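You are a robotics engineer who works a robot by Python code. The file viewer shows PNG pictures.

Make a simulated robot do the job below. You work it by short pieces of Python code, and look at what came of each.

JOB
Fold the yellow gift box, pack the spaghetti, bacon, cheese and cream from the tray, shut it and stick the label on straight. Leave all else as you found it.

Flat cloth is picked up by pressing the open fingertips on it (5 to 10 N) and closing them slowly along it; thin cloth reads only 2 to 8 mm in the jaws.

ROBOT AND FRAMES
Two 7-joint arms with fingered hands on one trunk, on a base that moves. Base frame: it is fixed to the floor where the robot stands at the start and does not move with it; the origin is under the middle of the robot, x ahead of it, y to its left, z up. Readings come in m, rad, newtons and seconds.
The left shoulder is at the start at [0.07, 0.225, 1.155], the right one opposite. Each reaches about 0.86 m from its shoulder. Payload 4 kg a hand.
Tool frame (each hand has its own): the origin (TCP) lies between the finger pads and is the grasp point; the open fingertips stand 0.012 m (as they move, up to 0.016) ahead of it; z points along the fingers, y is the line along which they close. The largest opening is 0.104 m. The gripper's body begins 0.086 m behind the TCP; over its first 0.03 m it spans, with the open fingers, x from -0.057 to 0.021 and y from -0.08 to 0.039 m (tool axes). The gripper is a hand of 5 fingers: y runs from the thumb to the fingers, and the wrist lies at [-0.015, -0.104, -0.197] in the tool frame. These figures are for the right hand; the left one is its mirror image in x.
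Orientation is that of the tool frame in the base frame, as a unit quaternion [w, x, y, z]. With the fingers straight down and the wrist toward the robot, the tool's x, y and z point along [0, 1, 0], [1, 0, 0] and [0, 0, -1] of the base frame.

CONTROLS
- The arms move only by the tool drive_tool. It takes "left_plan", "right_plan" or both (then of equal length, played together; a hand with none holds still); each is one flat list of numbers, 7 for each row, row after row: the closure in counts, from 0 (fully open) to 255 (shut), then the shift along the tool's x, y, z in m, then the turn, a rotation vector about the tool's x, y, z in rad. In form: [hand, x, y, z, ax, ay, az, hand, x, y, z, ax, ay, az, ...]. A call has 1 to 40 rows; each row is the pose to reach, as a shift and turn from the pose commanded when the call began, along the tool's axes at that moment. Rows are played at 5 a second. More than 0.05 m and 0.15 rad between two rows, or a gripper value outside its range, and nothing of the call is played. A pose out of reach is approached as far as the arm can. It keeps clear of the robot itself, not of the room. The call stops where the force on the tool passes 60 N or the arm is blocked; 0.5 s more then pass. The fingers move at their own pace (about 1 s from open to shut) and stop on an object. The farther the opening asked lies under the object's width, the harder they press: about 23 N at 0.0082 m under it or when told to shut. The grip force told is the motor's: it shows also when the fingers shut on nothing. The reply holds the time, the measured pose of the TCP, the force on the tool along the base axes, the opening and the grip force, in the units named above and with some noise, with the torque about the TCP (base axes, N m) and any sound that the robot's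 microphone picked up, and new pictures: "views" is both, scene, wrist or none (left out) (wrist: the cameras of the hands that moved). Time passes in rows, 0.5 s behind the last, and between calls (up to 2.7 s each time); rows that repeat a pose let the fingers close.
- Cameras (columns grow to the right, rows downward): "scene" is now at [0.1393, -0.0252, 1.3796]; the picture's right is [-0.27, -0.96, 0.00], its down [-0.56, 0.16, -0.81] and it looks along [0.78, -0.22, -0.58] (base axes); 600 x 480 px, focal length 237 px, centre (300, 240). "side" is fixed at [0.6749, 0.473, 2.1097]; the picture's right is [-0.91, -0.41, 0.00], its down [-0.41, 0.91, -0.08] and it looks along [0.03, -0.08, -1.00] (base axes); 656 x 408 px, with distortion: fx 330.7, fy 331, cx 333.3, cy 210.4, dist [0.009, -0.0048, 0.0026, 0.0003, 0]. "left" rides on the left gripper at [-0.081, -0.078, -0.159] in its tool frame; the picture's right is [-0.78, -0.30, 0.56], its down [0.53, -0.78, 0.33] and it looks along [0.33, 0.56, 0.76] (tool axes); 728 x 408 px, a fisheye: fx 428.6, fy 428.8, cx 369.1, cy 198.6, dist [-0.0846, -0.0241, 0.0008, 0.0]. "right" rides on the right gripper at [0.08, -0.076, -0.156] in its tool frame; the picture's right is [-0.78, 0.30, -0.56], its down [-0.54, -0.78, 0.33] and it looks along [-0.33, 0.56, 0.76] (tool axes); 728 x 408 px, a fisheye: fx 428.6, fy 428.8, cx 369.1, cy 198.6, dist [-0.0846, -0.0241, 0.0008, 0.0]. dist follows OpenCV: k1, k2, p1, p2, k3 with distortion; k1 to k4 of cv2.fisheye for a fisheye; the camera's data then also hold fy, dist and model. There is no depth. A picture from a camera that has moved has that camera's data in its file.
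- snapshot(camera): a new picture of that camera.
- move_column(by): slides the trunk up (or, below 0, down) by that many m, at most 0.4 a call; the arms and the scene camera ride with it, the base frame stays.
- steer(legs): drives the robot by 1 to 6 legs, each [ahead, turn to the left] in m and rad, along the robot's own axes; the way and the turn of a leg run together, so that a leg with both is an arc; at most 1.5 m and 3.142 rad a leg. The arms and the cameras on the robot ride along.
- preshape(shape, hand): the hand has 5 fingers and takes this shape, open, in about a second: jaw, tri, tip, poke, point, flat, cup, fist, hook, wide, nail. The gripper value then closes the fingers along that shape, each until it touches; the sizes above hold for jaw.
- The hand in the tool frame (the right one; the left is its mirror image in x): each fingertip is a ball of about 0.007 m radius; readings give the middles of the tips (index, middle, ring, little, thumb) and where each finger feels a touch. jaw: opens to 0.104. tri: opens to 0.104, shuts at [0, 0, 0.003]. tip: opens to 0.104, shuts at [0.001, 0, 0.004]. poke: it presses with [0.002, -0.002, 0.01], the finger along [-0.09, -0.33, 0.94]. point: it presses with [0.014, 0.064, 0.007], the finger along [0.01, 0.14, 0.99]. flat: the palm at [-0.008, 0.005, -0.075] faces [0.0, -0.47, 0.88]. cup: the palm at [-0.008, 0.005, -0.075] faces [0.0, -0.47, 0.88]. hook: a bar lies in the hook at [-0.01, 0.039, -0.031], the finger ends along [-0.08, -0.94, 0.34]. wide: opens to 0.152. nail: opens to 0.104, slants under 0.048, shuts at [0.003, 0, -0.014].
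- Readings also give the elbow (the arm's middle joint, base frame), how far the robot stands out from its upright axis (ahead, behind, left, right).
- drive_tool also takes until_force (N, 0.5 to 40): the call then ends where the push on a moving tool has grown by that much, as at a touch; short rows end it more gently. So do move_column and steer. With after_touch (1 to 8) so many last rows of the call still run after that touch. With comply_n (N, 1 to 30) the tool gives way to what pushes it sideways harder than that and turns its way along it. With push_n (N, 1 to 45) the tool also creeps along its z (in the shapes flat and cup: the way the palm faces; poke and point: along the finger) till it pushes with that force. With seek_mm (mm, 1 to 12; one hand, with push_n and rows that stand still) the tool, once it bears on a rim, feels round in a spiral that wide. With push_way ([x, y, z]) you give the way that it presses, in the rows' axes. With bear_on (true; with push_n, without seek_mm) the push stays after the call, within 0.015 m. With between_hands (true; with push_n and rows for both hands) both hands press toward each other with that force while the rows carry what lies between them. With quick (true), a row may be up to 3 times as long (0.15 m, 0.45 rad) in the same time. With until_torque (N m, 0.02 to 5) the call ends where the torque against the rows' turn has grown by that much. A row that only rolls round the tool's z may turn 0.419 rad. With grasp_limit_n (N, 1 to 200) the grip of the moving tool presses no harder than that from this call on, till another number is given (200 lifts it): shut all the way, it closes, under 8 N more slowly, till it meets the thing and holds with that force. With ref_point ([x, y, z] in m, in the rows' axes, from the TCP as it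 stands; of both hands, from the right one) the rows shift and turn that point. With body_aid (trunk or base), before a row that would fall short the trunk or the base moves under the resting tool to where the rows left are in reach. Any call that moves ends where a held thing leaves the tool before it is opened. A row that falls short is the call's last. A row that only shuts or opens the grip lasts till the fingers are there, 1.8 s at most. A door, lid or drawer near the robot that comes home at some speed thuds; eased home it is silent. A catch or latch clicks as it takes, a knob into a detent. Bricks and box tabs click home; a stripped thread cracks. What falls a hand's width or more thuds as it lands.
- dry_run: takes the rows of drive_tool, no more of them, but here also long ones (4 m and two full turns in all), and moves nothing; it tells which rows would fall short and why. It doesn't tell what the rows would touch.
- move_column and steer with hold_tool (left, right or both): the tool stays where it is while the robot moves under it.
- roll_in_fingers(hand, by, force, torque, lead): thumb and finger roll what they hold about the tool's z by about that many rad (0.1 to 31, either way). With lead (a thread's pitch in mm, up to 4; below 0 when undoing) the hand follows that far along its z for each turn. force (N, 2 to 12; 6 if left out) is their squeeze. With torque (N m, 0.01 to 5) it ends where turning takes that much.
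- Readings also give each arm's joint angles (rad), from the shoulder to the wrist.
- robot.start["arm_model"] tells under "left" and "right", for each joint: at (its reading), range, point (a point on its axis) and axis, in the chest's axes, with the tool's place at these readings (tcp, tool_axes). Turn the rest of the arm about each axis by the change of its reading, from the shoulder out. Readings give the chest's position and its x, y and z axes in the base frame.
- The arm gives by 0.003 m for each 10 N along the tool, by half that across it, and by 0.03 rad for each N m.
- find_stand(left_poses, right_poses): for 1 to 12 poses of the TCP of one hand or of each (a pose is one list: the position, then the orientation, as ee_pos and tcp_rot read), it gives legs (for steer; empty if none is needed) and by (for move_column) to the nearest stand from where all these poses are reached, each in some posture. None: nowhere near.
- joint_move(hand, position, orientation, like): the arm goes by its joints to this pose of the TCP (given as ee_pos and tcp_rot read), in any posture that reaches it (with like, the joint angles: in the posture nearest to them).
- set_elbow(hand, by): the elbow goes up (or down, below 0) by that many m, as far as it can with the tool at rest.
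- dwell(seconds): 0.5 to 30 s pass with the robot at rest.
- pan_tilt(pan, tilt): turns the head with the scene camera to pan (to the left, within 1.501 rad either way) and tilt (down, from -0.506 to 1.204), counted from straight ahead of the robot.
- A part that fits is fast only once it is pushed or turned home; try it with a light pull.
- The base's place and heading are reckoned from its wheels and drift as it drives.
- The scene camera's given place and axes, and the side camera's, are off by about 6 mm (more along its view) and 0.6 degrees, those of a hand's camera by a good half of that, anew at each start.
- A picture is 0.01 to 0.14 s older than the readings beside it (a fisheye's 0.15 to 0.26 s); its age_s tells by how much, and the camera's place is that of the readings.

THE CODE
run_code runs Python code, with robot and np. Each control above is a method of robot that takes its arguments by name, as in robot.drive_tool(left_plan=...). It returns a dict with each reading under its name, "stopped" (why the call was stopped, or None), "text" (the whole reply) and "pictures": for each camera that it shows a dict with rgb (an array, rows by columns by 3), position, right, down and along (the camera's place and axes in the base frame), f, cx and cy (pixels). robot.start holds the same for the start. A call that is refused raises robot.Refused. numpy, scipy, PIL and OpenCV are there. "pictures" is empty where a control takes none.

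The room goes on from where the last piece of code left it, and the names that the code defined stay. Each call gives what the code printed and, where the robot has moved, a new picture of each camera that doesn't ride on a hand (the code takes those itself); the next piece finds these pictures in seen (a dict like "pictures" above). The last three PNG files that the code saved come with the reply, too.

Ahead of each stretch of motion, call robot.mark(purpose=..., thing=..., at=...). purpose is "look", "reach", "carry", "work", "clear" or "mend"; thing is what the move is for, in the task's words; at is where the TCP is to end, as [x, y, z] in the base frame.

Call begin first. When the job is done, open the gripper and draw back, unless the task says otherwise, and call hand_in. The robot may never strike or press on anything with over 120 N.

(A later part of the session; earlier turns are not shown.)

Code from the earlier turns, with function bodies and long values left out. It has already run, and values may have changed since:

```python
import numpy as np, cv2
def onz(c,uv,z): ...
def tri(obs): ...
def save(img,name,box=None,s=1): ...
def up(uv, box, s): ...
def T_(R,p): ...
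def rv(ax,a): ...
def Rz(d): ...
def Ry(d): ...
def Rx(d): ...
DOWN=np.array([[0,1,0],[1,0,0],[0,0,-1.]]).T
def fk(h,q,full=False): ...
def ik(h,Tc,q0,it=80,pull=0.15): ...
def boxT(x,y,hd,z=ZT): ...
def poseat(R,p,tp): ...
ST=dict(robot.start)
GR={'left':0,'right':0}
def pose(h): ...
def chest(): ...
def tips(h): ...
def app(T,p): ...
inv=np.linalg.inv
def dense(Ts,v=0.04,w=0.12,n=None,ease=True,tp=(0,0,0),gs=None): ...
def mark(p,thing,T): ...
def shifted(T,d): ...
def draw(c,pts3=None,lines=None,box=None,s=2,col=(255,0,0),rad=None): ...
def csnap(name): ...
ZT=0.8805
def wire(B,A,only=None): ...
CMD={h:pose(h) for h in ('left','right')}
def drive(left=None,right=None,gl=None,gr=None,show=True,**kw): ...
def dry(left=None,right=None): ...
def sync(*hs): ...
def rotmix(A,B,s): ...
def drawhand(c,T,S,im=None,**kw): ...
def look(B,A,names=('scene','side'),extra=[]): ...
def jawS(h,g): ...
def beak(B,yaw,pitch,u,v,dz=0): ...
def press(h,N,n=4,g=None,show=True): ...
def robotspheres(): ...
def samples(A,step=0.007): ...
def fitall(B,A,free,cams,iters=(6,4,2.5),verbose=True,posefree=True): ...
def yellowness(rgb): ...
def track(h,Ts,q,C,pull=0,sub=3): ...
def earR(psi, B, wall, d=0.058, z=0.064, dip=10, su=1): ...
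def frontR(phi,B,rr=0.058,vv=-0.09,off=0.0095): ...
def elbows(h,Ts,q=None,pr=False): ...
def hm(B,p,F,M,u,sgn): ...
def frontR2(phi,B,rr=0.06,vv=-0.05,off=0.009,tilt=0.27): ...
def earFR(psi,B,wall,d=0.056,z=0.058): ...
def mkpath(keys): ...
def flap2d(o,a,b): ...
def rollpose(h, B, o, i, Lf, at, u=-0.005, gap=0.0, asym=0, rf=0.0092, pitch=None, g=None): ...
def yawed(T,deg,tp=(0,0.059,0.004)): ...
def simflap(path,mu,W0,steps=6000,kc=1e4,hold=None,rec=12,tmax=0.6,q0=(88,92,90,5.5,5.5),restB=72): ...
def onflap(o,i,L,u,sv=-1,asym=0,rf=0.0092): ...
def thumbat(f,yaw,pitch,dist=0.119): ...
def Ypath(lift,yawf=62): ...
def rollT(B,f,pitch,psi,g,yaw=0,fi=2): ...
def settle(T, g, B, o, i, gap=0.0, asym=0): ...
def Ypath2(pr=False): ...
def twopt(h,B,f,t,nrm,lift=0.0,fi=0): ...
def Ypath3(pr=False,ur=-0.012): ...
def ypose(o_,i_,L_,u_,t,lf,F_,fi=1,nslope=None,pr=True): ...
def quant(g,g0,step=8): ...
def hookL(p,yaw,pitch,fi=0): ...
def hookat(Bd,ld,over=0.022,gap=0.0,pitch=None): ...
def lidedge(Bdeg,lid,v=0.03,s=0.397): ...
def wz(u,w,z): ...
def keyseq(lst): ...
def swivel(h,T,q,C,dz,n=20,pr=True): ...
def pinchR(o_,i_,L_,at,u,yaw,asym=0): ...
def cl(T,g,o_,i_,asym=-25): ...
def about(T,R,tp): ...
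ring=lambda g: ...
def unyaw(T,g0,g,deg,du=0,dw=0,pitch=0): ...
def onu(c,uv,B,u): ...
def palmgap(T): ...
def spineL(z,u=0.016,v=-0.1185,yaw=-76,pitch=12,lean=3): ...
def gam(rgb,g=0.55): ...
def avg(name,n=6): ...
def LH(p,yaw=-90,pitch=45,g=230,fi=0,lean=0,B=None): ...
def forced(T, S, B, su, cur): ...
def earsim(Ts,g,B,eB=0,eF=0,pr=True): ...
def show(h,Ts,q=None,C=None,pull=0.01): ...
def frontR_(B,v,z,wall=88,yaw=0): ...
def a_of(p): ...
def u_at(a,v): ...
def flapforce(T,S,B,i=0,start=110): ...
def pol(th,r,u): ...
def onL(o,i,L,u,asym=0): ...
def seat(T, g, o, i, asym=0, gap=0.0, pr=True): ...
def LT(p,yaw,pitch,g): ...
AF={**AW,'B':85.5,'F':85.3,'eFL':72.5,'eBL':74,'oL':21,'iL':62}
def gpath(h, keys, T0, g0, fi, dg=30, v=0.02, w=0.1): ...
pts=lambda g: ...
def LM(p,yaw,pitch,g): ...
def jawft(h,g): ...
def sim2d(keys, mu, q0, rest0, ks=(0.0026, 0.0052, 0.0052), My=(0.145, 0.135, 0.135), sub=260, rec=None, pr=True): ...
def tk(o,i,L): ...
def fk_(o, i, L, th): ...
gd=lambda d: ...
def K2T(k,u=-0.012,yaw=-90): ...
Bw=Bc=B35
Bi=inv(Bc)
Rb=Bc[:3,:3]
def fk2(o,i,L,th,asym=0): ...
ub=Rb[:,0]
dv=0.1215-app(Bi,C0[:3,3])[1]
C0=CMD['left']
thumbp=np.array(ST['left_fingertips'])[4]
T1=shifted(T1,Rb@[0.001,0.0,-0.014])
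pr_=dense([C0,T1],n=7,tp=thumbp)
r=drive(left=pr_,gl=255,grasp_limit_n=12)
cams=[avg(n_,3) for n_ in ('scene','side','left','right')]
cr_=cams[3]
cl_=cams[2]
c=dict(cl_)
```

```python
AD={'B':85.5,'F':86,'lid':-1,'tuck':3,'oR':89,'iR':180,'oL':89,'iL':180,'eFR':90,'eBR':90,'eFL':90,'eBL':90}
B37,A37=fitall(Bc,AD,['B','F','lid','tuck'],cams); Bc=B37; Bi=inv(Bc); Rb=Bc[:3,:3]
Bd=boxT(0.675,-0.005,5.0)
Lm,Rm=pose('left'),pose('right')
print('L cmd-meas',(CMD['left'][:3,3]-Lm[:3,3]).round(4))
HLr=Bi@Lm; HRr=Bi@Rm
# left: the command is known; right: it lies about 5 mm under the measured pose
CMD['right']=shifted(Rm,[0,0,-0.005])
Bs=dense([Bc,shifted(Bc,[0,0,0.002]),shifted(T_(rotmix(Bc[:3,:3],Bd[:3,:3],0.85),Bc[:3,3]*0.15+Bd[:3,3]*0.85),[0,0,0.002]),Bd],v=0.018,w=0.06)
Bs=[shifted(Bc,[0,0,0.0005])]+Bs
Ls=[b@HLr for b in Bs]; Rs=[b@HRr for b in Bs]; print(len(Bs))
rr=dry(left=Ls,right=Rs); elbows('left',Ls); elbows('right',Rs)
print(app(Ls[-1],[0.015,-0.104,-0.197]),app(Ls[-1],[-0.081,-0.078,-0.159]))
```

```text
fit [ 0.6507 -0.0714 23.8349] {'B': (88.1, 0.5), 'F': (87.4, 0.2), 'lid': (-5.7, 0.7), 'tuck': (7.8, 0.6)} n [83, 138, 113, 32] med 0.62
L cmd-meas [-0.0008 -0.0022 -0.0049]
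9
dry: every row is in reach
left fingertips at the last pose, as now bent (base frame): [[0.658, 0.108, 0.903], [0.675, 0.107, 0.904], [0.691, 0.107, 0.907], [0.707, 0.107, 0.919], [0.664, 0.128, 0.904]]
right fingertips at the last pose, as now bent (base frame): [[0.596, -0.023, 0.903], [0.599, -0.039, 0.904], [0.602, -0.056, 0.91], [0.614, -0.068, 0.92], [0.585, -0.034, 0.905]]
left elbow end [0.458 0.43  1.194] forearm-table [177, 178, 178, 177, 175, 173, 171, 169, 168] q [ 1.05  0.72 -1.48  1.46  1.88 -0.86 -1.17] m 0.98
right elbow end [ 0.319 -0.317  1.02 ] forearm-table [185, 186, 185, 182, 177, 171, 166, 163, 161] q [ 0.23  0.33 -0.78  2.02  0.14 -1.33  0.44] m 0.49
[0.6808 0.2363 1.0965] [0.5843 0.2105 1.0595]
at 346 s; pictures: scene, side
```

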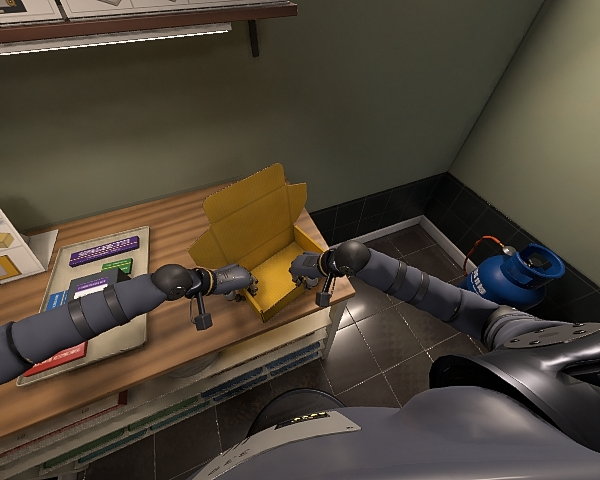

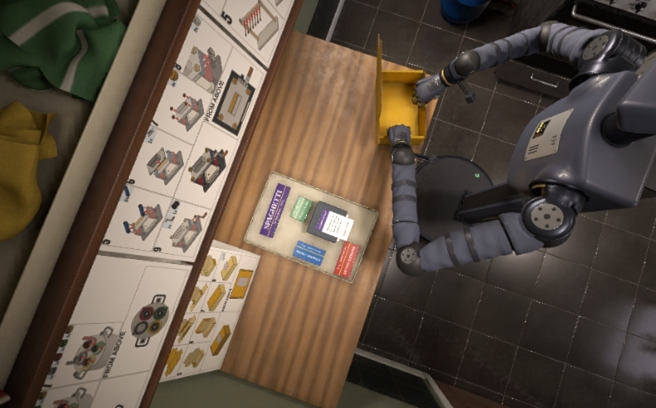

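```python
mark('carry','gift box',Ls[-1])
r=drive(left=Ls,right=Rs,gl=255,gr=255)
cams=[csnap(n_) for n_ in ('scene','side','left','right')]
B38,A38=fitall(Bd,A37,['B','F','lid','tuck'],cams)
look(B38,A38,('scene','side'))
```

```text
t 347.9 stopped: None
  left [0.663  0.1163 0.9134] F [-3.9, 1.0, 10.3] M [-0.05, -0.01, -0.01] gap 0.0108 gf 11.8 q [ 1.04  0.73 -1.48  1.46  1.9  -0.86 -1.19]
  right [ 0.5939 -0.0327  0.9187] F [1.0, -10.2, 23.9] M [0.08, 0.06, -0.12] gap 0.0 gf 23.1 q [ 0.24  0.33 -0.78  2.04  0.14 -1.35  0.43]
  > left_touch: [[-0.0074, 0.0095, 0.0038], [0.0098, 0.0069, 0.003], [0.0261, 0.0044, -0.0011], -, [0.0002, -0.0014, 0.0016]]
  > right_touch: [[0.0082, 0.0006, 0.0039], [-0.0092, -0.006, 0.0012], -, -, [0.0005, -0.0062, 0.002]]
  > left joints allow a turn about the tool's z of: [2.269, -0.524]
  > right joints allow a turn about the tool's z of: [1.047, -3.84]
  > stops so far: 1
  err left [-0.0012 -0.0029  0.0062] 0.014
  err right [-0.002  -0.0052  0.0056] 0.004
fit [ 0.6729 -0.0118  6.0993] {'B': (87.4, 0.5), 'F': (87.4, 0.2), 'lid': (-3.6, 0.8), 'tuck': (5.4, 0.6)} n [110, 166, 100, 20] med 0.52
at 348 s; pictures: scene, side, a.png
```

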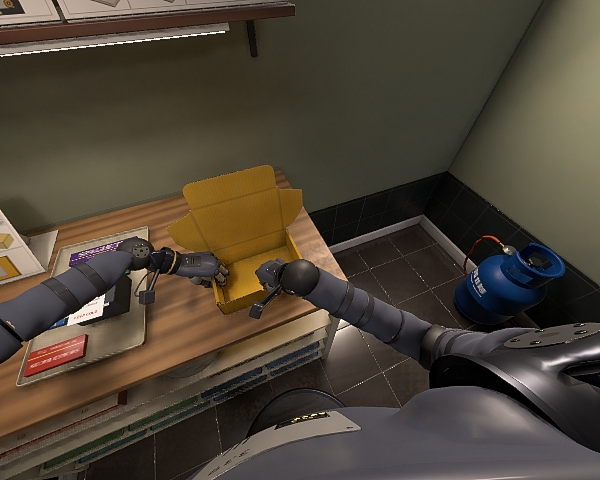

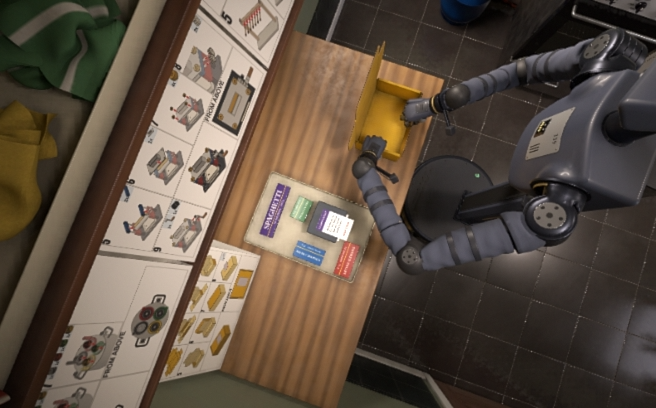

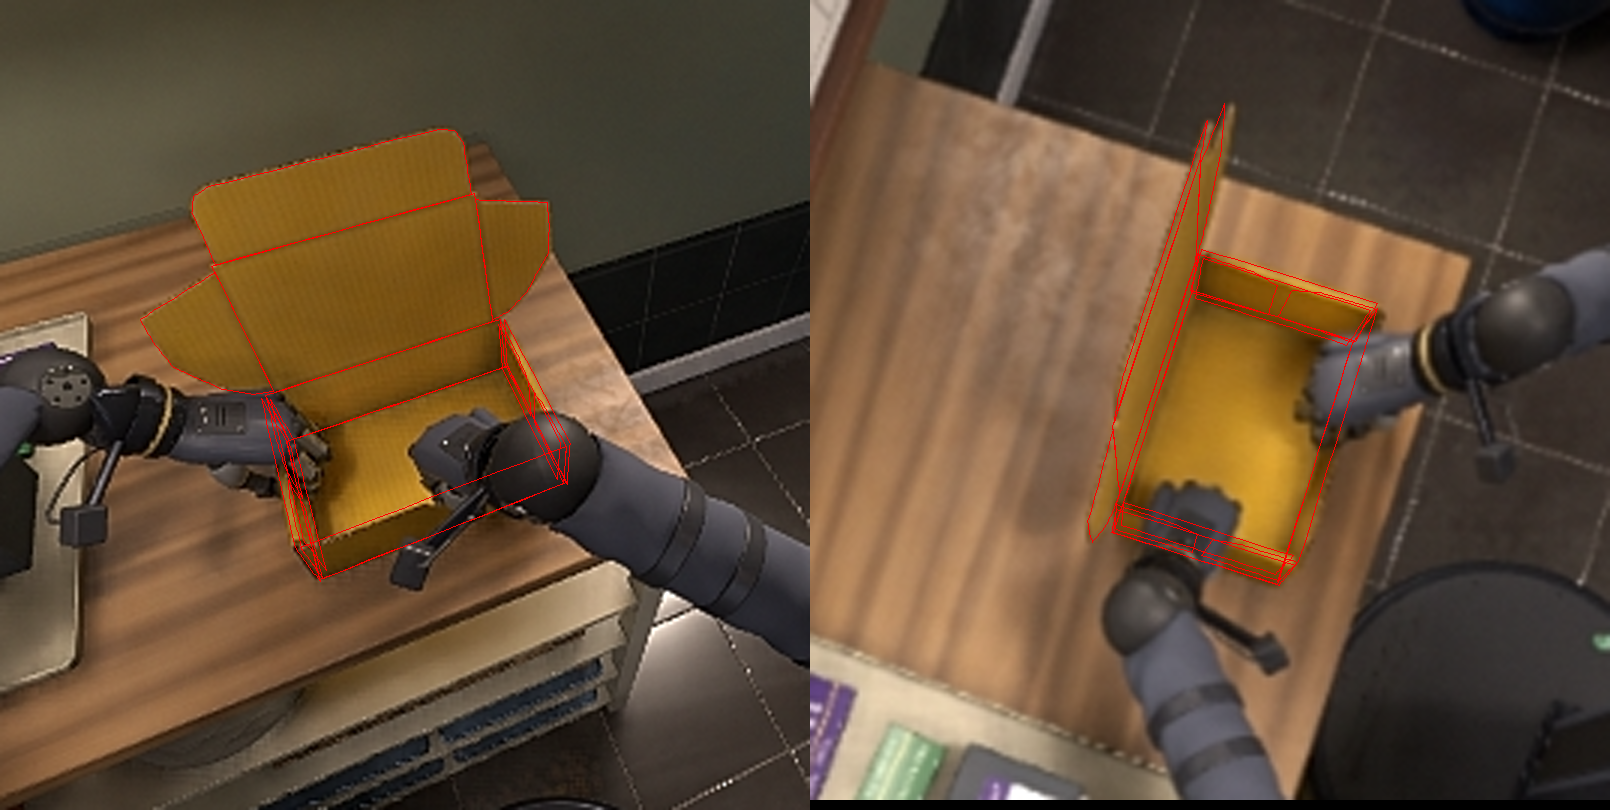

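```python
Bc=B38; Bi=inv(Bc); Rb=Bc[:3,:3]
cs_=avg('side',10); cc_=avg('scene',10)
print(list(robot.start['pictures'].keys()))
c0=robot.start['pictures']['scene']
save(c0['rgb'],'s0.png',s=2)
save(cs_['rgb'],'sd.png',(240,165,385,290),9)
save(cc_['rgb'],'sc.png',(10,220,170,390),6)
```

```text
['scene', 'right', 'left', 'side']
at 348 s; pictures: s0.png, sd.png, sc.png
```

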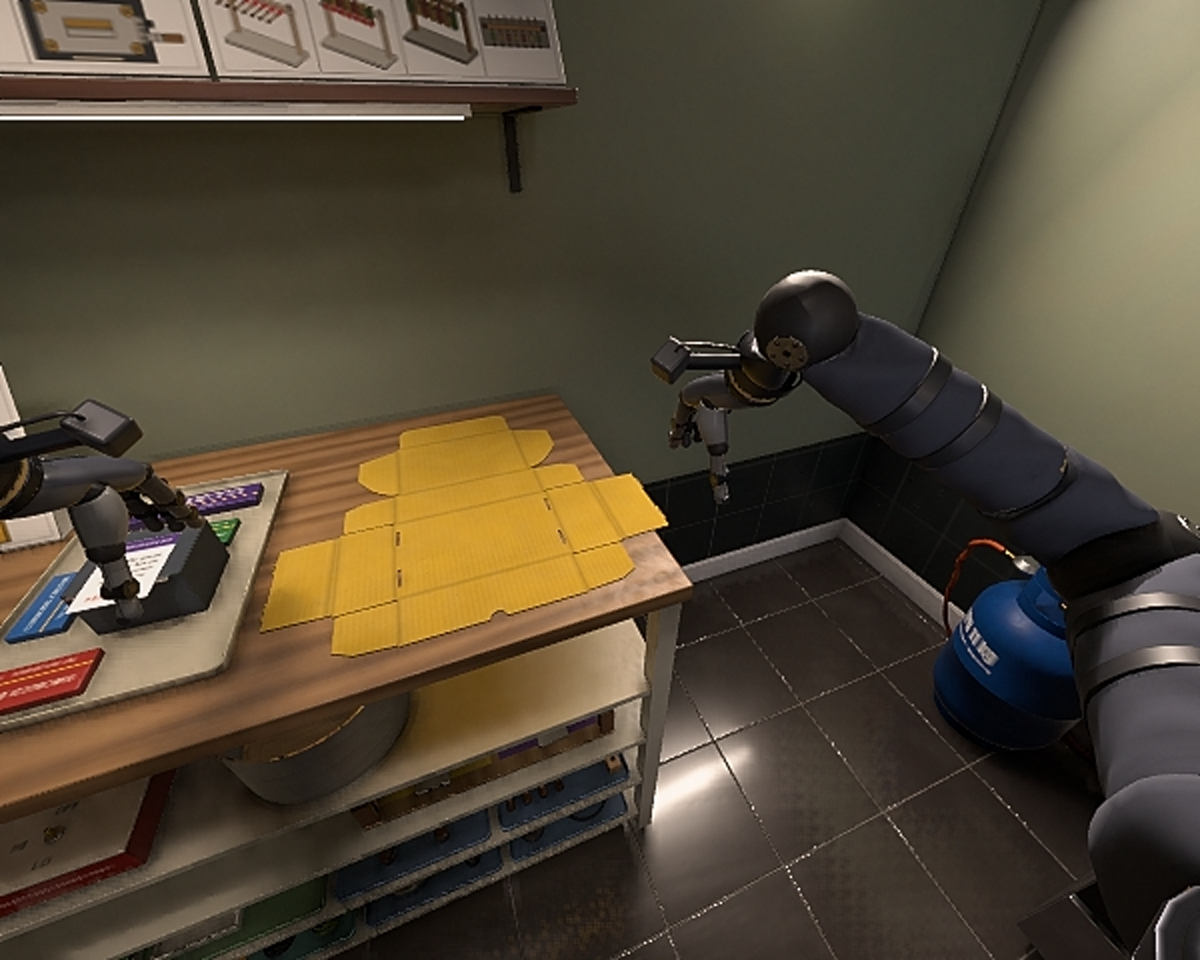

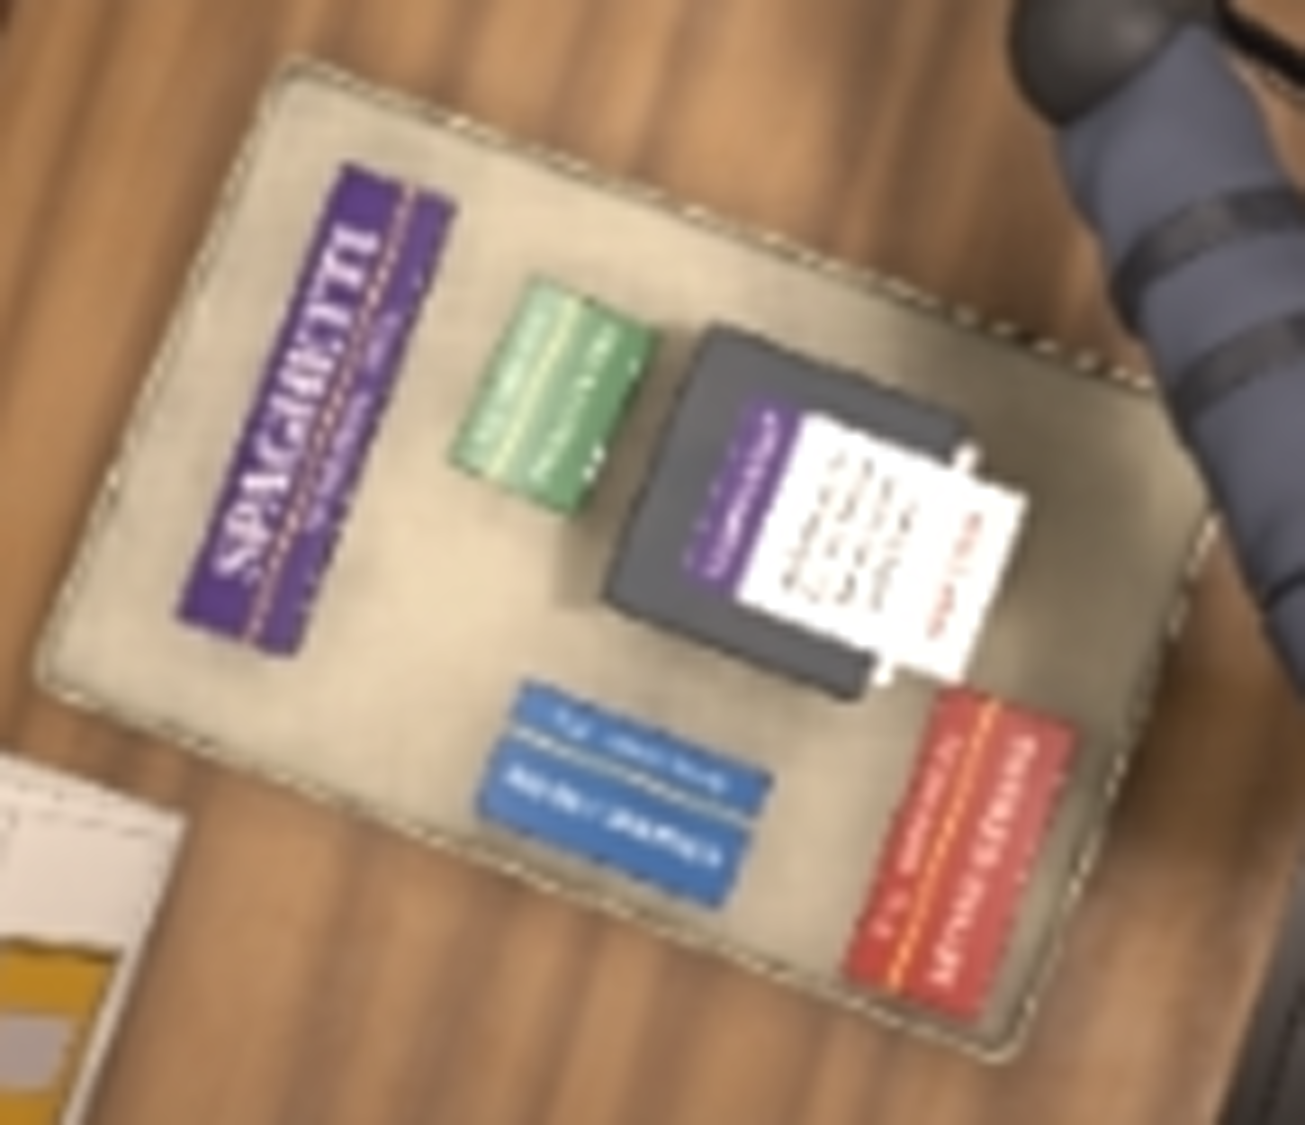

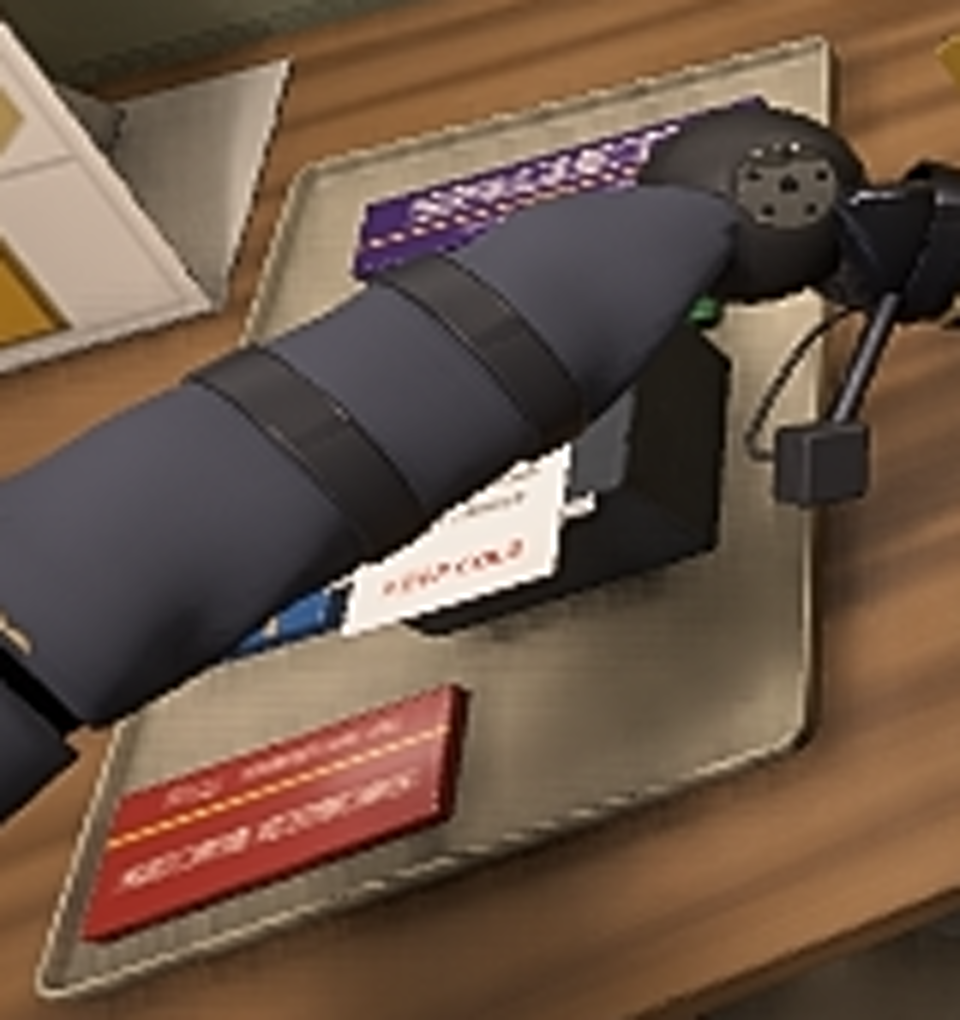

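```python
bs=(240,165); bc=(10,220)
for k,ps_,pc_ in [('red far right',(940,680),(455,685)),('red near right',(1080,720),(440,815)),('red near left',(980,1020),(85,935)),('red far left',(843,975),(122,797)),
                  ('spag far left',(177,620),(367,207)),('spag near left',(297,660),(353,268)),('spag far right',(345,162),(755,97)),
                  ('label near right',(1028,495),(555,572)),('label near left',(958,682),(342,636)),('tray near left',(1015,1065),(37,997)),('tray far right',(280,55),(830,38))]:
    X,e=tri([(cs_,up(ps_,bs,9)),(cc_,up(pc_,bc,6))]); print(k,X.round(4),'h %.4f'%(X[2]-ZT),e)
def rect(c,pts,z):
    X=onz(c,np.array([up(p,bs,9) for p in pts]),z); e=[X[(i+1)%4]-X[i] for i in range(4)]
    a=(e[0]-e[2])/2; b=(e[1]-e[3])/2
    return X.mean(0).round(4),round(np.linalg.norm(a),4),round(np.degrees(np.arctan2(a[1],a[0])),1),round(np.linalg.norm(b),4),round(np.degrees(np.arctan2(b[1],b[0])),1)
for k,pts,h in [('spag',[(345,162),(460,200),(297,660),(177,620)],0.025),('green',[(535,277),(660,330),(575,517),(450,462)],0.025),('blue',[(520,678),(775,775),(722,912),(470,815)],0.022),('red',[(940,680),(1080,720),(980,1020),(843,975)],0.018),('disp',[(712,322),(970,415),(860,700),(603,603)],0.1),('label',[(755,395),(1028,495),(958,682),(688,575)],0.1),('tray',[(280,55),(1255,420),(1015,1065),(35,680)],0.012)]:
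    print(k,rect(cs_,pts,ZT+h))
```

```text
red far right [0.6346 0.4576 0.8922] h 0.0117 [array([0.2, 0.4]), array([ 0.5, -0.6])]
red near right [0.5764 0.4491 0.8948] h 0.0143 [array([0.2, 0.3]), array([ 0.5, -0.5])]
red near left [0.5673 0.5738 0.8952] h 0.0147 [array([-0.2, -0.3]), array([-0.5,  0.5])]
red far left [0.6238 0.5808 0.8927] h 0.0122 [array([-0., -0.]), array([-0.,  0.])]
spag far left [0.9285 0.5611 0.898 ] h 0.0175 [array([0.1, 0.1]), array([ 0.1, -0.1])]
spag near left [0.8783 0.5536 0.9038] h 0.0233 [array([-0.3, -0.6]), array([-0.7,  0.6])]
spag far right [0.9438 0.364  0.9029] h 0.0224 [array([0.1, 0.4]), array([ 0.3, -0.3])]
label near right [0.6352 0.3789 0.9589] h 0.0784 [array([0.1, 0.1]), array([ 0.2, -0.2])]
label near left [0.6313 0.4555 0.9591] h 0.0786 [array([-0., -0.]), array([-0.,  0.])]
tray near left [0.5479 0.584  0.8949] h 0.0144 [array([-0.3, -0.4]), array([-0.9,  0.9])]
tray far right [0.9901 0.3328 0.8926] h 0.0121 [array([0.1, 0.2]), array([ 0.2, -0.2])]
spag (array([0.9106, 0.4592, 0.9055]), np.float64(0.0505), np.float64(-174.3), np.float64(0.1977), np.float64(95.1))
green (array([0.8256, 0.4157, 0.9055]), np.float64(0.0556), np.float64(-179.3), np.float64(0.0831), np.float64(90.0))
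blue (array([0.7346, 0.551 , 0.9025]), np.float64(0.1094), np.float64(-176.7), np.float64(0.0582), np.float64(93.6))
red (array([0.6011, 0.5149, 0.8985]), np.float64(0.0583), np.float64(-172.8), np.float64(0.1252), np.float64(95.3))
disp (array([0.718 , 0.4227, 0.9805]), np.float64(0.1043), np.float64(-176.2), np.float64(0.1152), np.float64(93.0))
label (array([0.6892, 0.4211, 0.9805]), np.float64(0.1103), np.float64(-176.8), np.float64(0.0743), np.float64(93.5))
tray (array([0.7675, 0.4577, 0.8925]), np.float64(0.4288), np.float64(-176.9), np.float64(0.2769), np.float64(93.4))
at 348 s; pictures: none, as the robot has not moved
```

```python
def boxT(x,y,hd,z=None): return T_(Rz(hd),[x,y,ZT if z is None else z])
pp=fk('left',np.array(ST['left_joint angles']),True)[1]; print(pp.round(3), np.linalg.norm(pp[3]-pp[1]),np.linalg.norm(pp[5]-pp[3]))
ZTR=ZT+0.004
IT={'spag':dict(c=[0.9108,0.4592],h=5.4,lx=0.0505,ly=0.198,top=0.022),'red':dict(c=[0.6008,0.5152],h=6.0,lx=0.0585,ly=0.1255,top=0.016),'green':dict(c=[0.826,0.4155],h=0.3,lx=0.056,ly=0.083,top=0.022),'blue':dict(c=[0.7347,0.551],h=3.5,lx=0.1095,ly=0.058,top=0.02)}
def gpose(k,yaw=0,lean=0,off=-0.008,z=0.0145):
    it=IT[k]; R=Rz(it['h']+yaw)@Rx(lean)@DOWN
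    return poseat(R,[*it['c'],ZTR+z],[-off,0,0])
G={'spag':gpose('spag'),'red':gpose('red'),'green':gpose('green',-90,-10),'blue':gpose('blue'),'green0':gpose('green',-90,0),'blue90':gpose('blue',-90,-15)}
print(app(G['green'],[0.015,-0.104,-0.197]))
C=chest(); q0_=np.array([1.0,0.5,-1.0,1.0,0.5,-1.0,0])
for hdg in (0,-10,-20):
  for z in (1.14,1.22):
    Cx=T_(Rz(hdg),[0.1633,0.001,z]); o=[]
    for k,T in G.items():
        best=None
        for q00 in (q0_,np.array(ST['left_joint angles'])):
            q,e,m=ik('left',inv(Cx)@T,q00,120,0.05)
            if best is None or e<best[1]-1e-4: best=(q,e,m)
        q,e,m=best; o.append('%s e%.3f el%.2f w%.2f'%(k,e,q[3],q[5]))
    print(hdg,z,' | '.join(o))
```

```text
[[ 0.07   0.155  0.   ]
 [ 0.07   0.225  0.   ]
 [ 0.134  0.291 -0.037]
 [ 0.296  0.429 -0.129]
 [ 0.375  0.378 -0.164]
 [ 0.519  0.237 -0.225]
 [ 0.519  0.2   -0.266]] 0.33058226620533426 0.31058197229149376
[0.8666 0.5197 1.0918]
0 1.14 spag e0.000 el0.65 w-1.07 | red e0.000 el1.96 w-0.55 | green e0.049 el0.41 w-1.78 | blue e0.000 el1.40 w-1.04 | green0 e0.025 el0.40 w-1.78 | blue90 e0.059 el0.35 w-2.01
0 1.22 spag e0.000 el0.50 w-0.90 | red e0.000 el1.89 w-0.43 | green e0.064 el0.34 w-1.72 | blue e0.000 el1.33 w-0.87 | green0 e0.033 el0.40 w-1.67 | blue90 e0.074 el0.03 w-1.94
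-10 1.14 spag e0.000 el0.93 w-1.10 | red e0.000 el2.01 w0.00 | green e0.034 el0.33 w-1.98 | blue e0.000 el1.49 w-0.67 | green0 e0.001 el0.13 w-1.80 | blue90 e0.044 el0.33 w-2.01
-10 1.22 spag e0.000 el0.83 w-0.94 | red e0.000 el1.94 w-0.18 | green e0.037 el0.41 w-1.83 | blue e0.000 el1.43 w-0.52 | green0 e0.015 el0.03 w-1.71 | blue90 e0.055 el0.04 w-1.95
-20 1.14 spag e0.000 el1.08 w-1.03 | red e0.000 el2.01 w0.08 | green e0.014 el0.35 w-2.01 | blue e0.000 el1.53 w-0.53 | green0 e0.000 el0.59 w-1.76 | blue90 e0.062 el0.03 w-1.99
-20 1.22 spag e0.000 el1.00 w-0.86 | red e0.000 el1.94 w-0.08 | green e0.026 el0.33 w-1.88 | blue e0.000 el1.47 w0.25 | green0 e0.000 el0.42 w-1.69 | blue90 e0.047 el0.03 w-1.96
at 348 s; pictures: none, as the robot has not moved
```

```python
import inspect, time
import types
names=[k for k,v in globals().items() if isinstance(v,types.FunctionType)]
c=avg('scene',4); save(c['rgb'],'s.png',None,2)
c2=avg('side',4); save(c2['rgb'],'sd.png',None,2)
print(A38, AD)
print(ST['text'] if 'text' in ST else ST.keys())
```

```text
{'B': np.float64(87.4380055027279), 'F': np.float64(87.36311187412277), 'lid': np.float64(-3.5931745578398875), 'tuck': np.float64(5.387087036849302), 'oR': 89, 'iR': 180, 'oL': 89, 'iL': 180, 'eFR': 90, 'eBR': 90, 'eFL': 90, 'eBL': 90} {'B': 85.5, 'F': 86, 'lid': -1, 'tuck': 3, 'oR': 89, 'iR': 180, 'oL': 89, 'iL': 180, 'eFR': 90, 'eBR': 90, 'eFL': 90, 'eBL': 90}
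time: 347.9
left_ee_pos: [0.663, 0.1163, 0.9134]
left_tcp_rot: [0.042, 0.999, -0.014, 0.006]
left_ft_force: [-3.9, 1.0, 10.3]
left_torque: [-0.05, -0.01, -0.01]
left_finger_gap: 0.0108
left_grasp_force: 11.8
left_shape: jaw
left_fingertips: [[-0.0063, 0.0133, 0.0041], [0.0109, 0.0125, 0.0028], [0.0269, 0.0109, -0.0004], [0.0434, 0.0104, -0.0121], [-0.0011, -0.0067, 0.0011]]
left_touch: [[-0.0074, 0.0095, 0.0038], [0.0098, 0.0069, 0.003], [0.0261, 0.0044, -0.0011], -, [0.0002, -0.0014, 0.0016]]
left_joint angles: [1.045, 0.726, -1.477, 1.463, 1.901, -0.859, -1.187]
left_elbow: [0.4567, 0.4309, 1.1962]
right_ee_pos: [0.5939, -0.0327, 0.9187]
right_tcp_rot: [0.008, 0.528, 0.849, 0.002]
right_ft_force: [1.0, -10.2, 23.9]
right_torque: [0.08, 0.06, -0.12]
right_finger_gap: 0.0
right_grasp_force: 23.1
right_shape: jaw
right_fingertips: [[0.0062, 0.0039, 0.0044], [-0.0103, -0.0009, 0.0012], [-0.0271, -0.0041, -0.0022], [-0.0427, 0.001, -0.0129], [0.0024, -0.0101, 0.0019]]
right_touch: [[0.0082, 0.0006, 0.0039], [-0.0092, -0.006, 0.0012], -, -, [0.0005, -0.0062, 0.002]]
right_joint angles: [0.236, 0.333, -0.775, 2.037, 0.145, -1.353, 0.429]
right_elbow: [0.321, -0.3199, 1.0181]
left joints allow a turn about the tool's z of: [2.269, -0.524]
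right joints allow a turn about the tool's z of: [1.047, -3.84]
trunk travel left (down, up): [-0.819, 0.121]
robot x, y, heading: [0.1633, 0.0007, 0.001]
stands out: [0.571, 0.27, 0.498, 0.395]
chest position: [0.1575, -0.0026, 1.3235]
chest axes: [[1.0, 0.0026, 0.0036], [-0.0026, 1.0, 0.0021], [-0.0036, -0.0021, 1.0]]
head pan, tilt: [-0.3, 0.901]
stops so far: 1
at 348 s; pictures: s.png, sd.png
```

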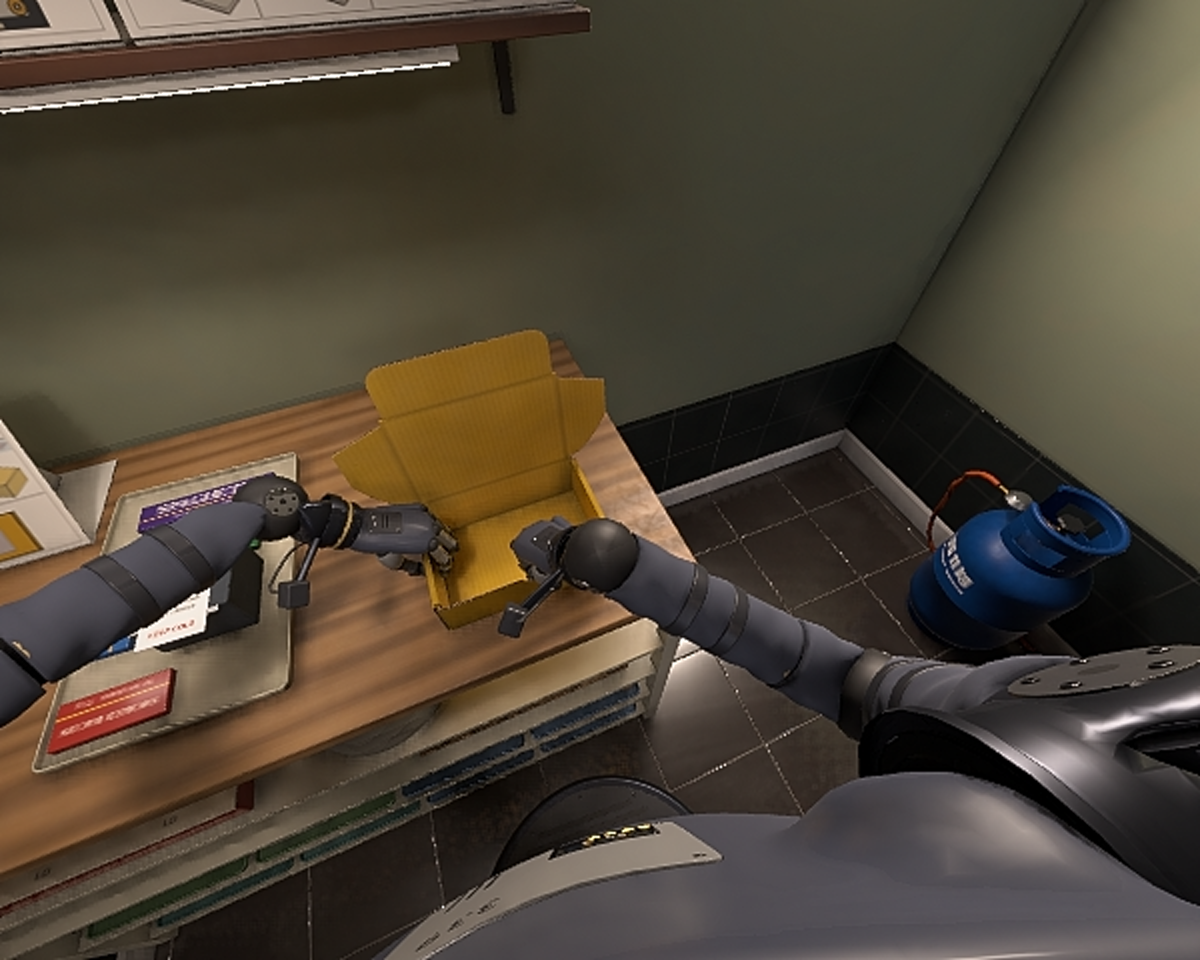

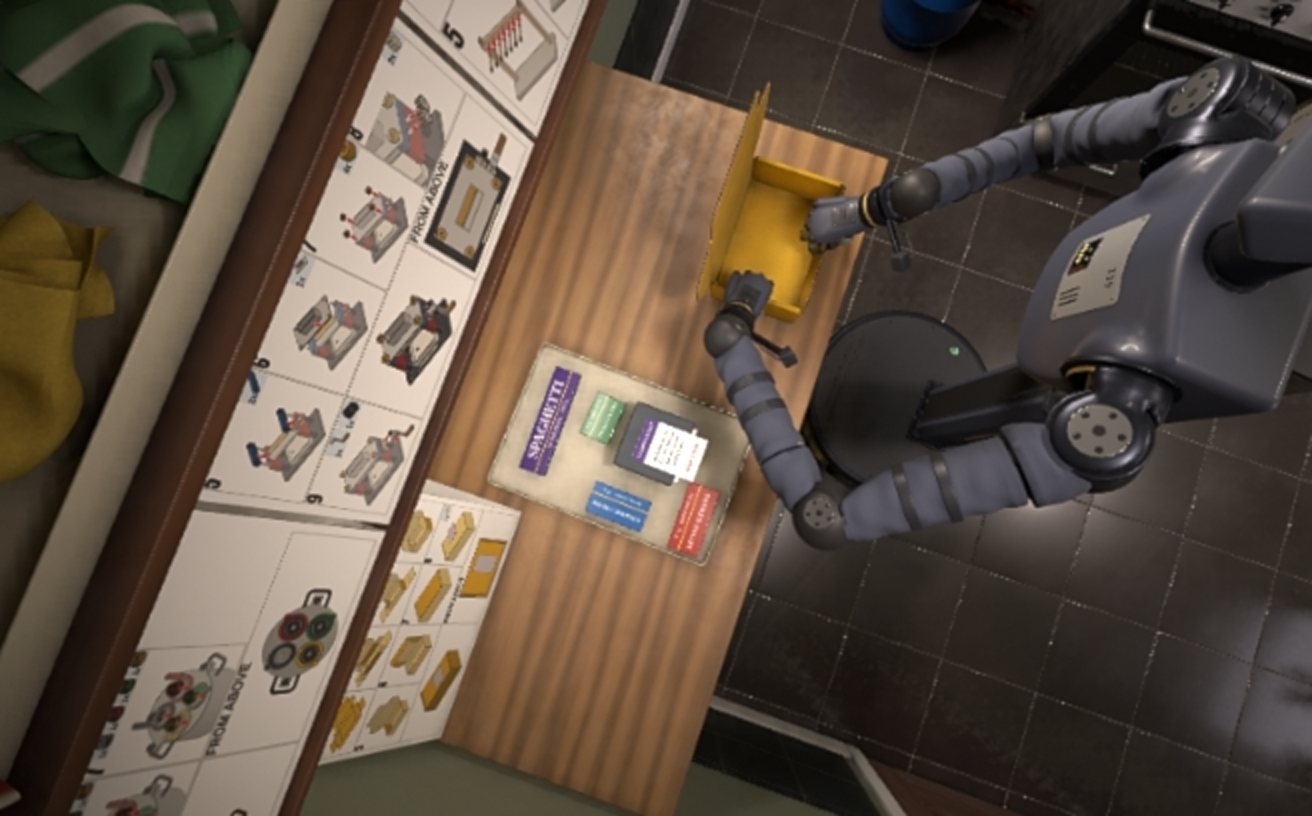

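```python
C=chest(); q=np.array(ST['left_joint angles']); pp=app(C,fk('left',q,True)[1]); print('shoulder',pp[1],'chest',C[:3,3])
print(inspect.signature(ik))
import linecache
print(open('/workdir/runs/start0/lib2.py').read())
am=robot.start['arm_model']; print([j['range'] for j in am['left']['joints']] if 'joints' in am['left'] else am['left'])
print(CMD['left'],CMD['right'],GR)
```

```text
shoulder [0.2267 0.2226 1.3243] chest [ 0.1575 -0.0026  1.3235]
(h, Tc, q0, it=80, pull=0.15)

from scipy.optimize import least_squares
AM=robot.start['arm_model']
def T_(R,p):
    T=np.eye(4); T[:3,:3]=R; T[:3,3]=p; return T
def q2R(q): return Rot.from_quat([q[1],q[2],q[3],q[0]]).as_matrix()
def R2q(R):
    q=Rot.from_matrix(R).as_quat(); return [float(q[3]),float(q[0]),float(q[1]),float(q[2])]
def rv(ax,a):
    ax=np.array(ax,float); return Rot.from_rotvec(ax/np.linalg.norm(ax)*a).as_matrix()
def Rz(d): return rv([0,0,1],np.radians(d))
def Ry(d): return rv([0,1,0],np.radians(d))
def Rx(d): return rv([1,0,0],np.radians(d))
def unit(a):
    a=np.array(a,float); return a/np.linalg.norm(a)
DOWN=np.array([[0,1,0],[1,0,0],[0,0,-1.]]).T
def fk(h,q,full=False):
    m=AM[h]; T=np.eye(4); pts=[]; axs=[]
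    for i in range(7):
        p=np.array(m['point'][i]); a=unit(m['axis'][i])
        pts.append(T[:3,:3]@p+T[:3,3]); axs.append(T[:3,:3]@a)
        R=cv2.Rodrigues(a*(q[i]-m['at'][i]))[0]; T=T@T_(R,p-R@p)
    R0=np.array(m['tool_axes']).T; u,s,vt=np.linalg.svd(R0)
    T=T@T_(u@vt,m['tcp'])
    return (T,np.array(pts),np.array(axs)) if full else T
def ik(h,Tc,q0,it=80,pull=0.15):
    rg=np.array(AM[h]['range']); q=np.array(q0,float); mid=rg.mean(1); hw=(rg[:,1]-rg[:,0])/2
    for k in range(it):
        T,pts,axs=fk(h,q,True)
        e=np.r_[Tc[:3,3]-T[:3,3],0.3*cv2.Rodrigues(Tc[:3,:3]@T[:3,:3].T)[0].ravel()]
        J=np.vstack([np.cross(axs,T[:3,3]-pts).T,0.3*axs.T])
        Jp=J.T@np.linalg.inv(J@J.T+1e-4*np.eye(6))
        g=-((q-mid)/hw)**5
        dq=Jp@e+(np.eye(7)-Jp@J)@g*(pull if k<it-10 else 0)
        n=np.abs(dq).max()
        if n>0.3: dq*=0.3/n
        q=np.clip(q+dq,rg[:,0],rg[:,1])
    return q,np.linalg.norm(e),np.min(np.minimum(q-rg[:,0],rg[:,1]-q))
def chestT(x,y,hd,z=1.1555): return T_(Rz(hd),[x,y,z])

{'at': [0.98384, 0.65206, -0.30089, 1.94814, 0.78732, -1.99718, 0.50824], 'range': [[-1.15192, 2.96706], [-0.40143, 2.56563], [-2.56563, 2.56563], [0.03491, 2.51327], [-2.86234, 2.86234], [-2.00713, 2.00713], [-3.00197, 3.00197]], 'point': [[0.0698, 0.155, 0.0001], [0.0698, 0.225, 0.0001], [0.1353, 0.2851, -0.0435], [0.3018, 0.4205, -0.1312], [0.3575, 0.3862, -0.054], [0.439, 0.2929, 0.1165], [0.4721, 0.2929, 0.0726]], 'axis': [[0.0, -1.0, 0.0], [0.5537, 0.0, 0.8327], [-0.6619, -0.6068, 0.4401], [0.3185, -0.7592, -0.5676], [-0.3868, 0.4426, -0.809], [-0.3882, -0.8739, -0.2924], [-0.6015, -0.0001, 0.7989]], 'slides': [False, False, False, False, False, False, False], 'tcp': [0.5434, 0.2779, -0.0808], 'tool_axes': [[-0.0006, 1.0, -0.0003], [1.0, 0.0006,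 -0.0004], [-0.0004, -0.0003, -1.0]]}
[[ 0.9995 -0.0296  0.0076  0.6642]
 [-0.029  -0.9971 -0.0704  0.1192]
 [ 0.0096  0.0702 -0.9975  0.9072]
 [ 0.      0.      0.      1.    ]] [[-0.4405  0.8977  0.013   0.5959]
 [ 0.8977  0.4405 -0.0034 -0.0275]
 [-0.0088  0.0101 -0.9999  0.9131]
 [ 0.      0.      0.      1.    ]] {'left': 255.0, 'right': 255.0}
at 348 s; pictures: none, as the robot has not moved
```

```python
def Cz(z):
    C=chest().copy(); C[2,3]=z; return C
def gpose(k,yaw=0,lean=0,off=0.004,z=0.0145,pitch=0):
    it=IT[k]; R=Rz(it['h']+yaw)@Rx(lean)@Ry(-pitch)@DOWN
    return poseat(R,[*it['c'],ZTR+z],[off,0,0])
def ppose(u,v,z,yaw=0,lean=0,off=0.004,pitch=0):
    return Bc@poseat(Rz(yaw)@Rx(lean)@Ry(-pitch)@DOWN,[u,v,z],[off,0,0])
q0=np.array(ST['left_joint angles'])
P={'spag':gpose('spag'),'spag p5':gpose('spag',pitch=4),'spag in':ppose(-0.028,0,0.018),'bacon':gpose('red'),'cheese':gpose('green',-90,13),'cheese-':gpose('green',-90,-13),'cheese in':ppose(0.04,0,0.018,-90,13),'cream':gpose('blue',0,0),'cream13':gpose('blue',0,13),'cream in':ppose(0.04,0,0.04,-90,13)}
for z in (1.25,1.2,1.15,1.1):
    print('z',z)
    for k,T in P.items():
        q,e,m=ik('left',inv(Cz(z))@T,q0,100,0.1); pp=app(Cz(z),fk('left',q,True)[1])
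        print('  %-10s e%.3f m%.2f'%(k,e,m),q.round(2),'elb',pp[3].round(2),'wr',pp[5].round(2))
```

```text
z 1.25
  spag       e0.003 m0.13 [ 1.27  0.45 -1.15  0.16  1.43 -0.72 -0.32] elb [0.52 0.35 1.17] wr [0.8  0.46 1.1 ]
  spag p5    e0.000 m0.39 [ 1.2   0.57 -1.18  0.42  1.37 -0.66 -0.14] elb [0.5  0.39 1.16] wr [0.79 0.46 1.09]
  spag in    e0.000 m0.35 [ 1.    0.27 -1.45  1.83  0.38 -1.66  1.54] elb [0.5  0.29 1.08] wr [ 0.54 -0.01  1.1 ]
  bacon      e0.000 m0.70 [ 0.79  1.62 -1.33  1.81  1.03 -0.46  0.66] elb [0.23 0.55 1.25] wr [0.5  0.52 1.1 ]
  cheese     e0.017 m0.30 [ 1.18  0.59 -0.89  0.33  1.72 -1.47 -2.06] elb [0.49 0.4  1.16] wr [0.78 0.51 1.1 ]
  cheese-    e0.088 m0.29 [ 1.3   0.57 -1.27  0.33  1.93 -1.71 -1.75] elb [0.51 0.39 1.18] wr [0.8  0.48 1.13]
  cheese in  e0.000 m0.86 [ 1.08  0.46 -1.37  1.55  1.25 -0.86 -0.53] elb [0.5  0.35 1.11] wr [0.67 0.09 1.09]
  cream      e0.000 m1.20 [ 0.96  1.24 -1.23  1.23  1.43 -0.64  0.06] elb [0.33 0.53 1.19] wr [0.63 0.56 1.1 ]
  cream13    e0.000 m1.15 [ 0.98  1.23 -1.28  1.36  0.98 -0.71  0.37] elb [0.34 0.53 1.19] wr [0.63 0.51 1.09]
  cream in   e0.000 m0.87 [ 1.12  0.47 -1.37  1.58  1.27 -0.89 -0.51] elb [0.5  0.36 1.12] wr [0.67 0.09 1.12]
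z 1.2
  spag       e0.000 m0.38 [ 1.31  0.57 -1.2   0.41  1.35 -0.82 -0.12] elb [0.51 0.39 1.14] wr [0.81 0.46 1.1 ]
  spag p5    e0.000 m0.56 [ 1.27  0.66 -1.23  0.6   1.31 -0.75  0.  ] elb [0.49 0.41 1.13] wr [0.79 0.46 1.09]
  spag in    e0.000 m0.36 [ 1.28  0.28 -1.61  1.89  0.63 -1.65  1.71] elb [0.54 0.3  1.11] wr [ 0.54 -0.01  1.1 ]
  bacon      e0.000 m0.64 [ 0.91  1.69 -1.31  1.88  1.18 -0.57  0.54] elb [0.21 0.55 1.22] wr [0.5  0.52 1.1 ]
  cheese     e0.007 m0.00 [ 1.37  0.48 -0.85  0.03  1.61 -1.56 -2.18] elb [0.52 0.36 1.16] wr [0.79 0.51 1.1 ]
  cheese-    e0.079 m0.23 [ 1.37  0.58 -1.25  0.34  1.9  -1.78 -1.7 ] elb [0.51 0.39 1.15] wr [0.8  0.49 1.12]
  cheese in  e0.000 m0.88 [ 1.18  0.48 -1.36  1.61  1.3  -0.93 -0.48] elb [0.51 0.36 1.09] wr [0.67 0.09 1.09]
  cream      e0.000 m1.21 [ 1.06  1.29 -1.23  1.3   1.43 -0.75  0.08] elb [0.33 0.53 1.15] wr [0.63 0.56 1.1 ]
  cream13    e0.000 m1.08 [ 1.08  1.28 -1.27  1.43  1.04 -0.81  0.33] elb [0.33 0.53 1.15] wr [0.63 0.51 1.09]
  cream in   e0.000 m0.88 [ 1.22  0.49 -1.36  1.63  1.33 -0.95 -0.46] elb [0.51 0.36 1.1 ] wr [0.67 0.09 1.12]
z 1.15
  spag       e0.000 m0.49 [ 1.38  0.63 -1.23  0.53  1.32 -0.91 -0.04] elb [0.5  0.4  1.11] wr [0.81 0.46 1.1 ]
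  spag p5    e0.000 m0.65 [ 1.34  0.71 -1.24  0.69  1.29 -0.84  0.06] elb [0.48 0.42 1.1 ] wr [0.79 0.46 1.09]
  spag in    e0.000 m0.41 [ 1.52  0.27 -1.69  1.93  0.85 -1.6   1.8 ] elb [0.55 0.29 1.13] wr [ 0.54 -0.01  1.1 ]
  bacon      e0.000 m0.60 [ 1.03  1.74 -1.28  1.92  1.3  -0.71  0.44] elb [0.2  0.55 1.18] wr [0.5  0.52 1.1 ]
  cheese     e0.000 m0.14 [ 1.41  0.55 -0.93  0.18  1.67 -1.61 -2.05] elb [0.51 0.38 1.12] wr [0.79 0.52 1.09]
  cheese-    e0.071 m0.18 [ 1.43  0.61 -1.22  0.38  1.87 -1.82 -1.64] elb [0.51 0.4  1.12] wr [0.8  0.49 1.11]
  cheese in  e0.000 m0.86 [ 1.28  0.49 -1.35  1.65  1.36 -0.99 -0.44] elb [0.52 0.36 1.07] wr [0.67 0.09 1.09]
  cream      e0.000 m1.14 [ 1.16  1.32 -1.21  1.34  1.43 -0.86  0.09] elb [0.32 0.54 1.12] wr [0.63 0.56 1.1 ]
  cream13    e0.000 m1.04 [ 1.18  1.31 -1.26  1.47  1.09 -0.92  0.28] elb [0.32 0.54 1.12] wr [0.63 0.51 1.09]
  cream in   e0.000 m0.85 [ 1.32  0.49 -1.34  1.66  1.4  -1.01 -0.42] elb [0.52 0.36 1.08] wr [0.67 0.09 1.12]
z 1.1
  spag       e0.000 m0.53 [ 1.46  0.65 -1.24  0.56  1.31 -1.   -0.02] elb [0.5  0.41 1.08] wr [0.81 0.46 1.1 ]
  spag p5    e0.000 m0.68 [ 1.42  0.73 -1.24  0.72  1.28 -0.93  0.07] elb [0.48 0.43 1.07] wr [0.79 0.46 1.09]
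  spag in    e0.000 m0.45 [ 1.71  0.27 -1.73  1.95  1.03 -1.55  1.82] elb [0.55 0.29 1.14] wr [ 0.54 -0.01  1.1 ]
  bacon      e0.000 m0.58 [ 1.15  1.76 -1.23  1.93  1.4  -0.86  0.37] elb [0.19 0.55 1.13] wr [0.5  0.52 1.1 ]
  cheese     e0.000 m0.27 [ 1.46  0.61 -0.99  0.31  1.73 -1.66 -1.93] elb [0.51 0.4  1.08] wr [0.79 0.52 1.09]
  cheese-    e0.075 m0.00 [ 1.58  0.45 -1.24  0.03  1.79 -1.96 -1.78] elb [0.53 0.35 1.11] wr [0.81 0.49 1.11]
  cheese in  e0.000 m0.85 [ 1.37  0.49 -1.33  1.67  1.44 -1.05 -0.41] elb [0.52 0.36 1.05] wr [0.67 0.09 1.09]
  cream      e0.000 m1.02 [ 1.26  1.33 -1.2   1.36  1.44 -0.99  0.09] elb [0.32 0.54 1.08] wr [0.63 0.56 1.1 ]
  cream13    e0.000 m0.98 [ 1.29  1.32 -1.25  1.49  1.14 -1.03  0.23] elb [0.32 0.54 1.08] wr [0.63 0.51 1.09]
  cream in   e0.000 m0.85 [ 1.42  0.49 -1.32  1.67  1.48 -1.08 -0.4 ] elb [0.52 0.36 1.06] wr [0.67 0.09 1.12]
at 348 s; pictures: none, as the robot has not moved
```

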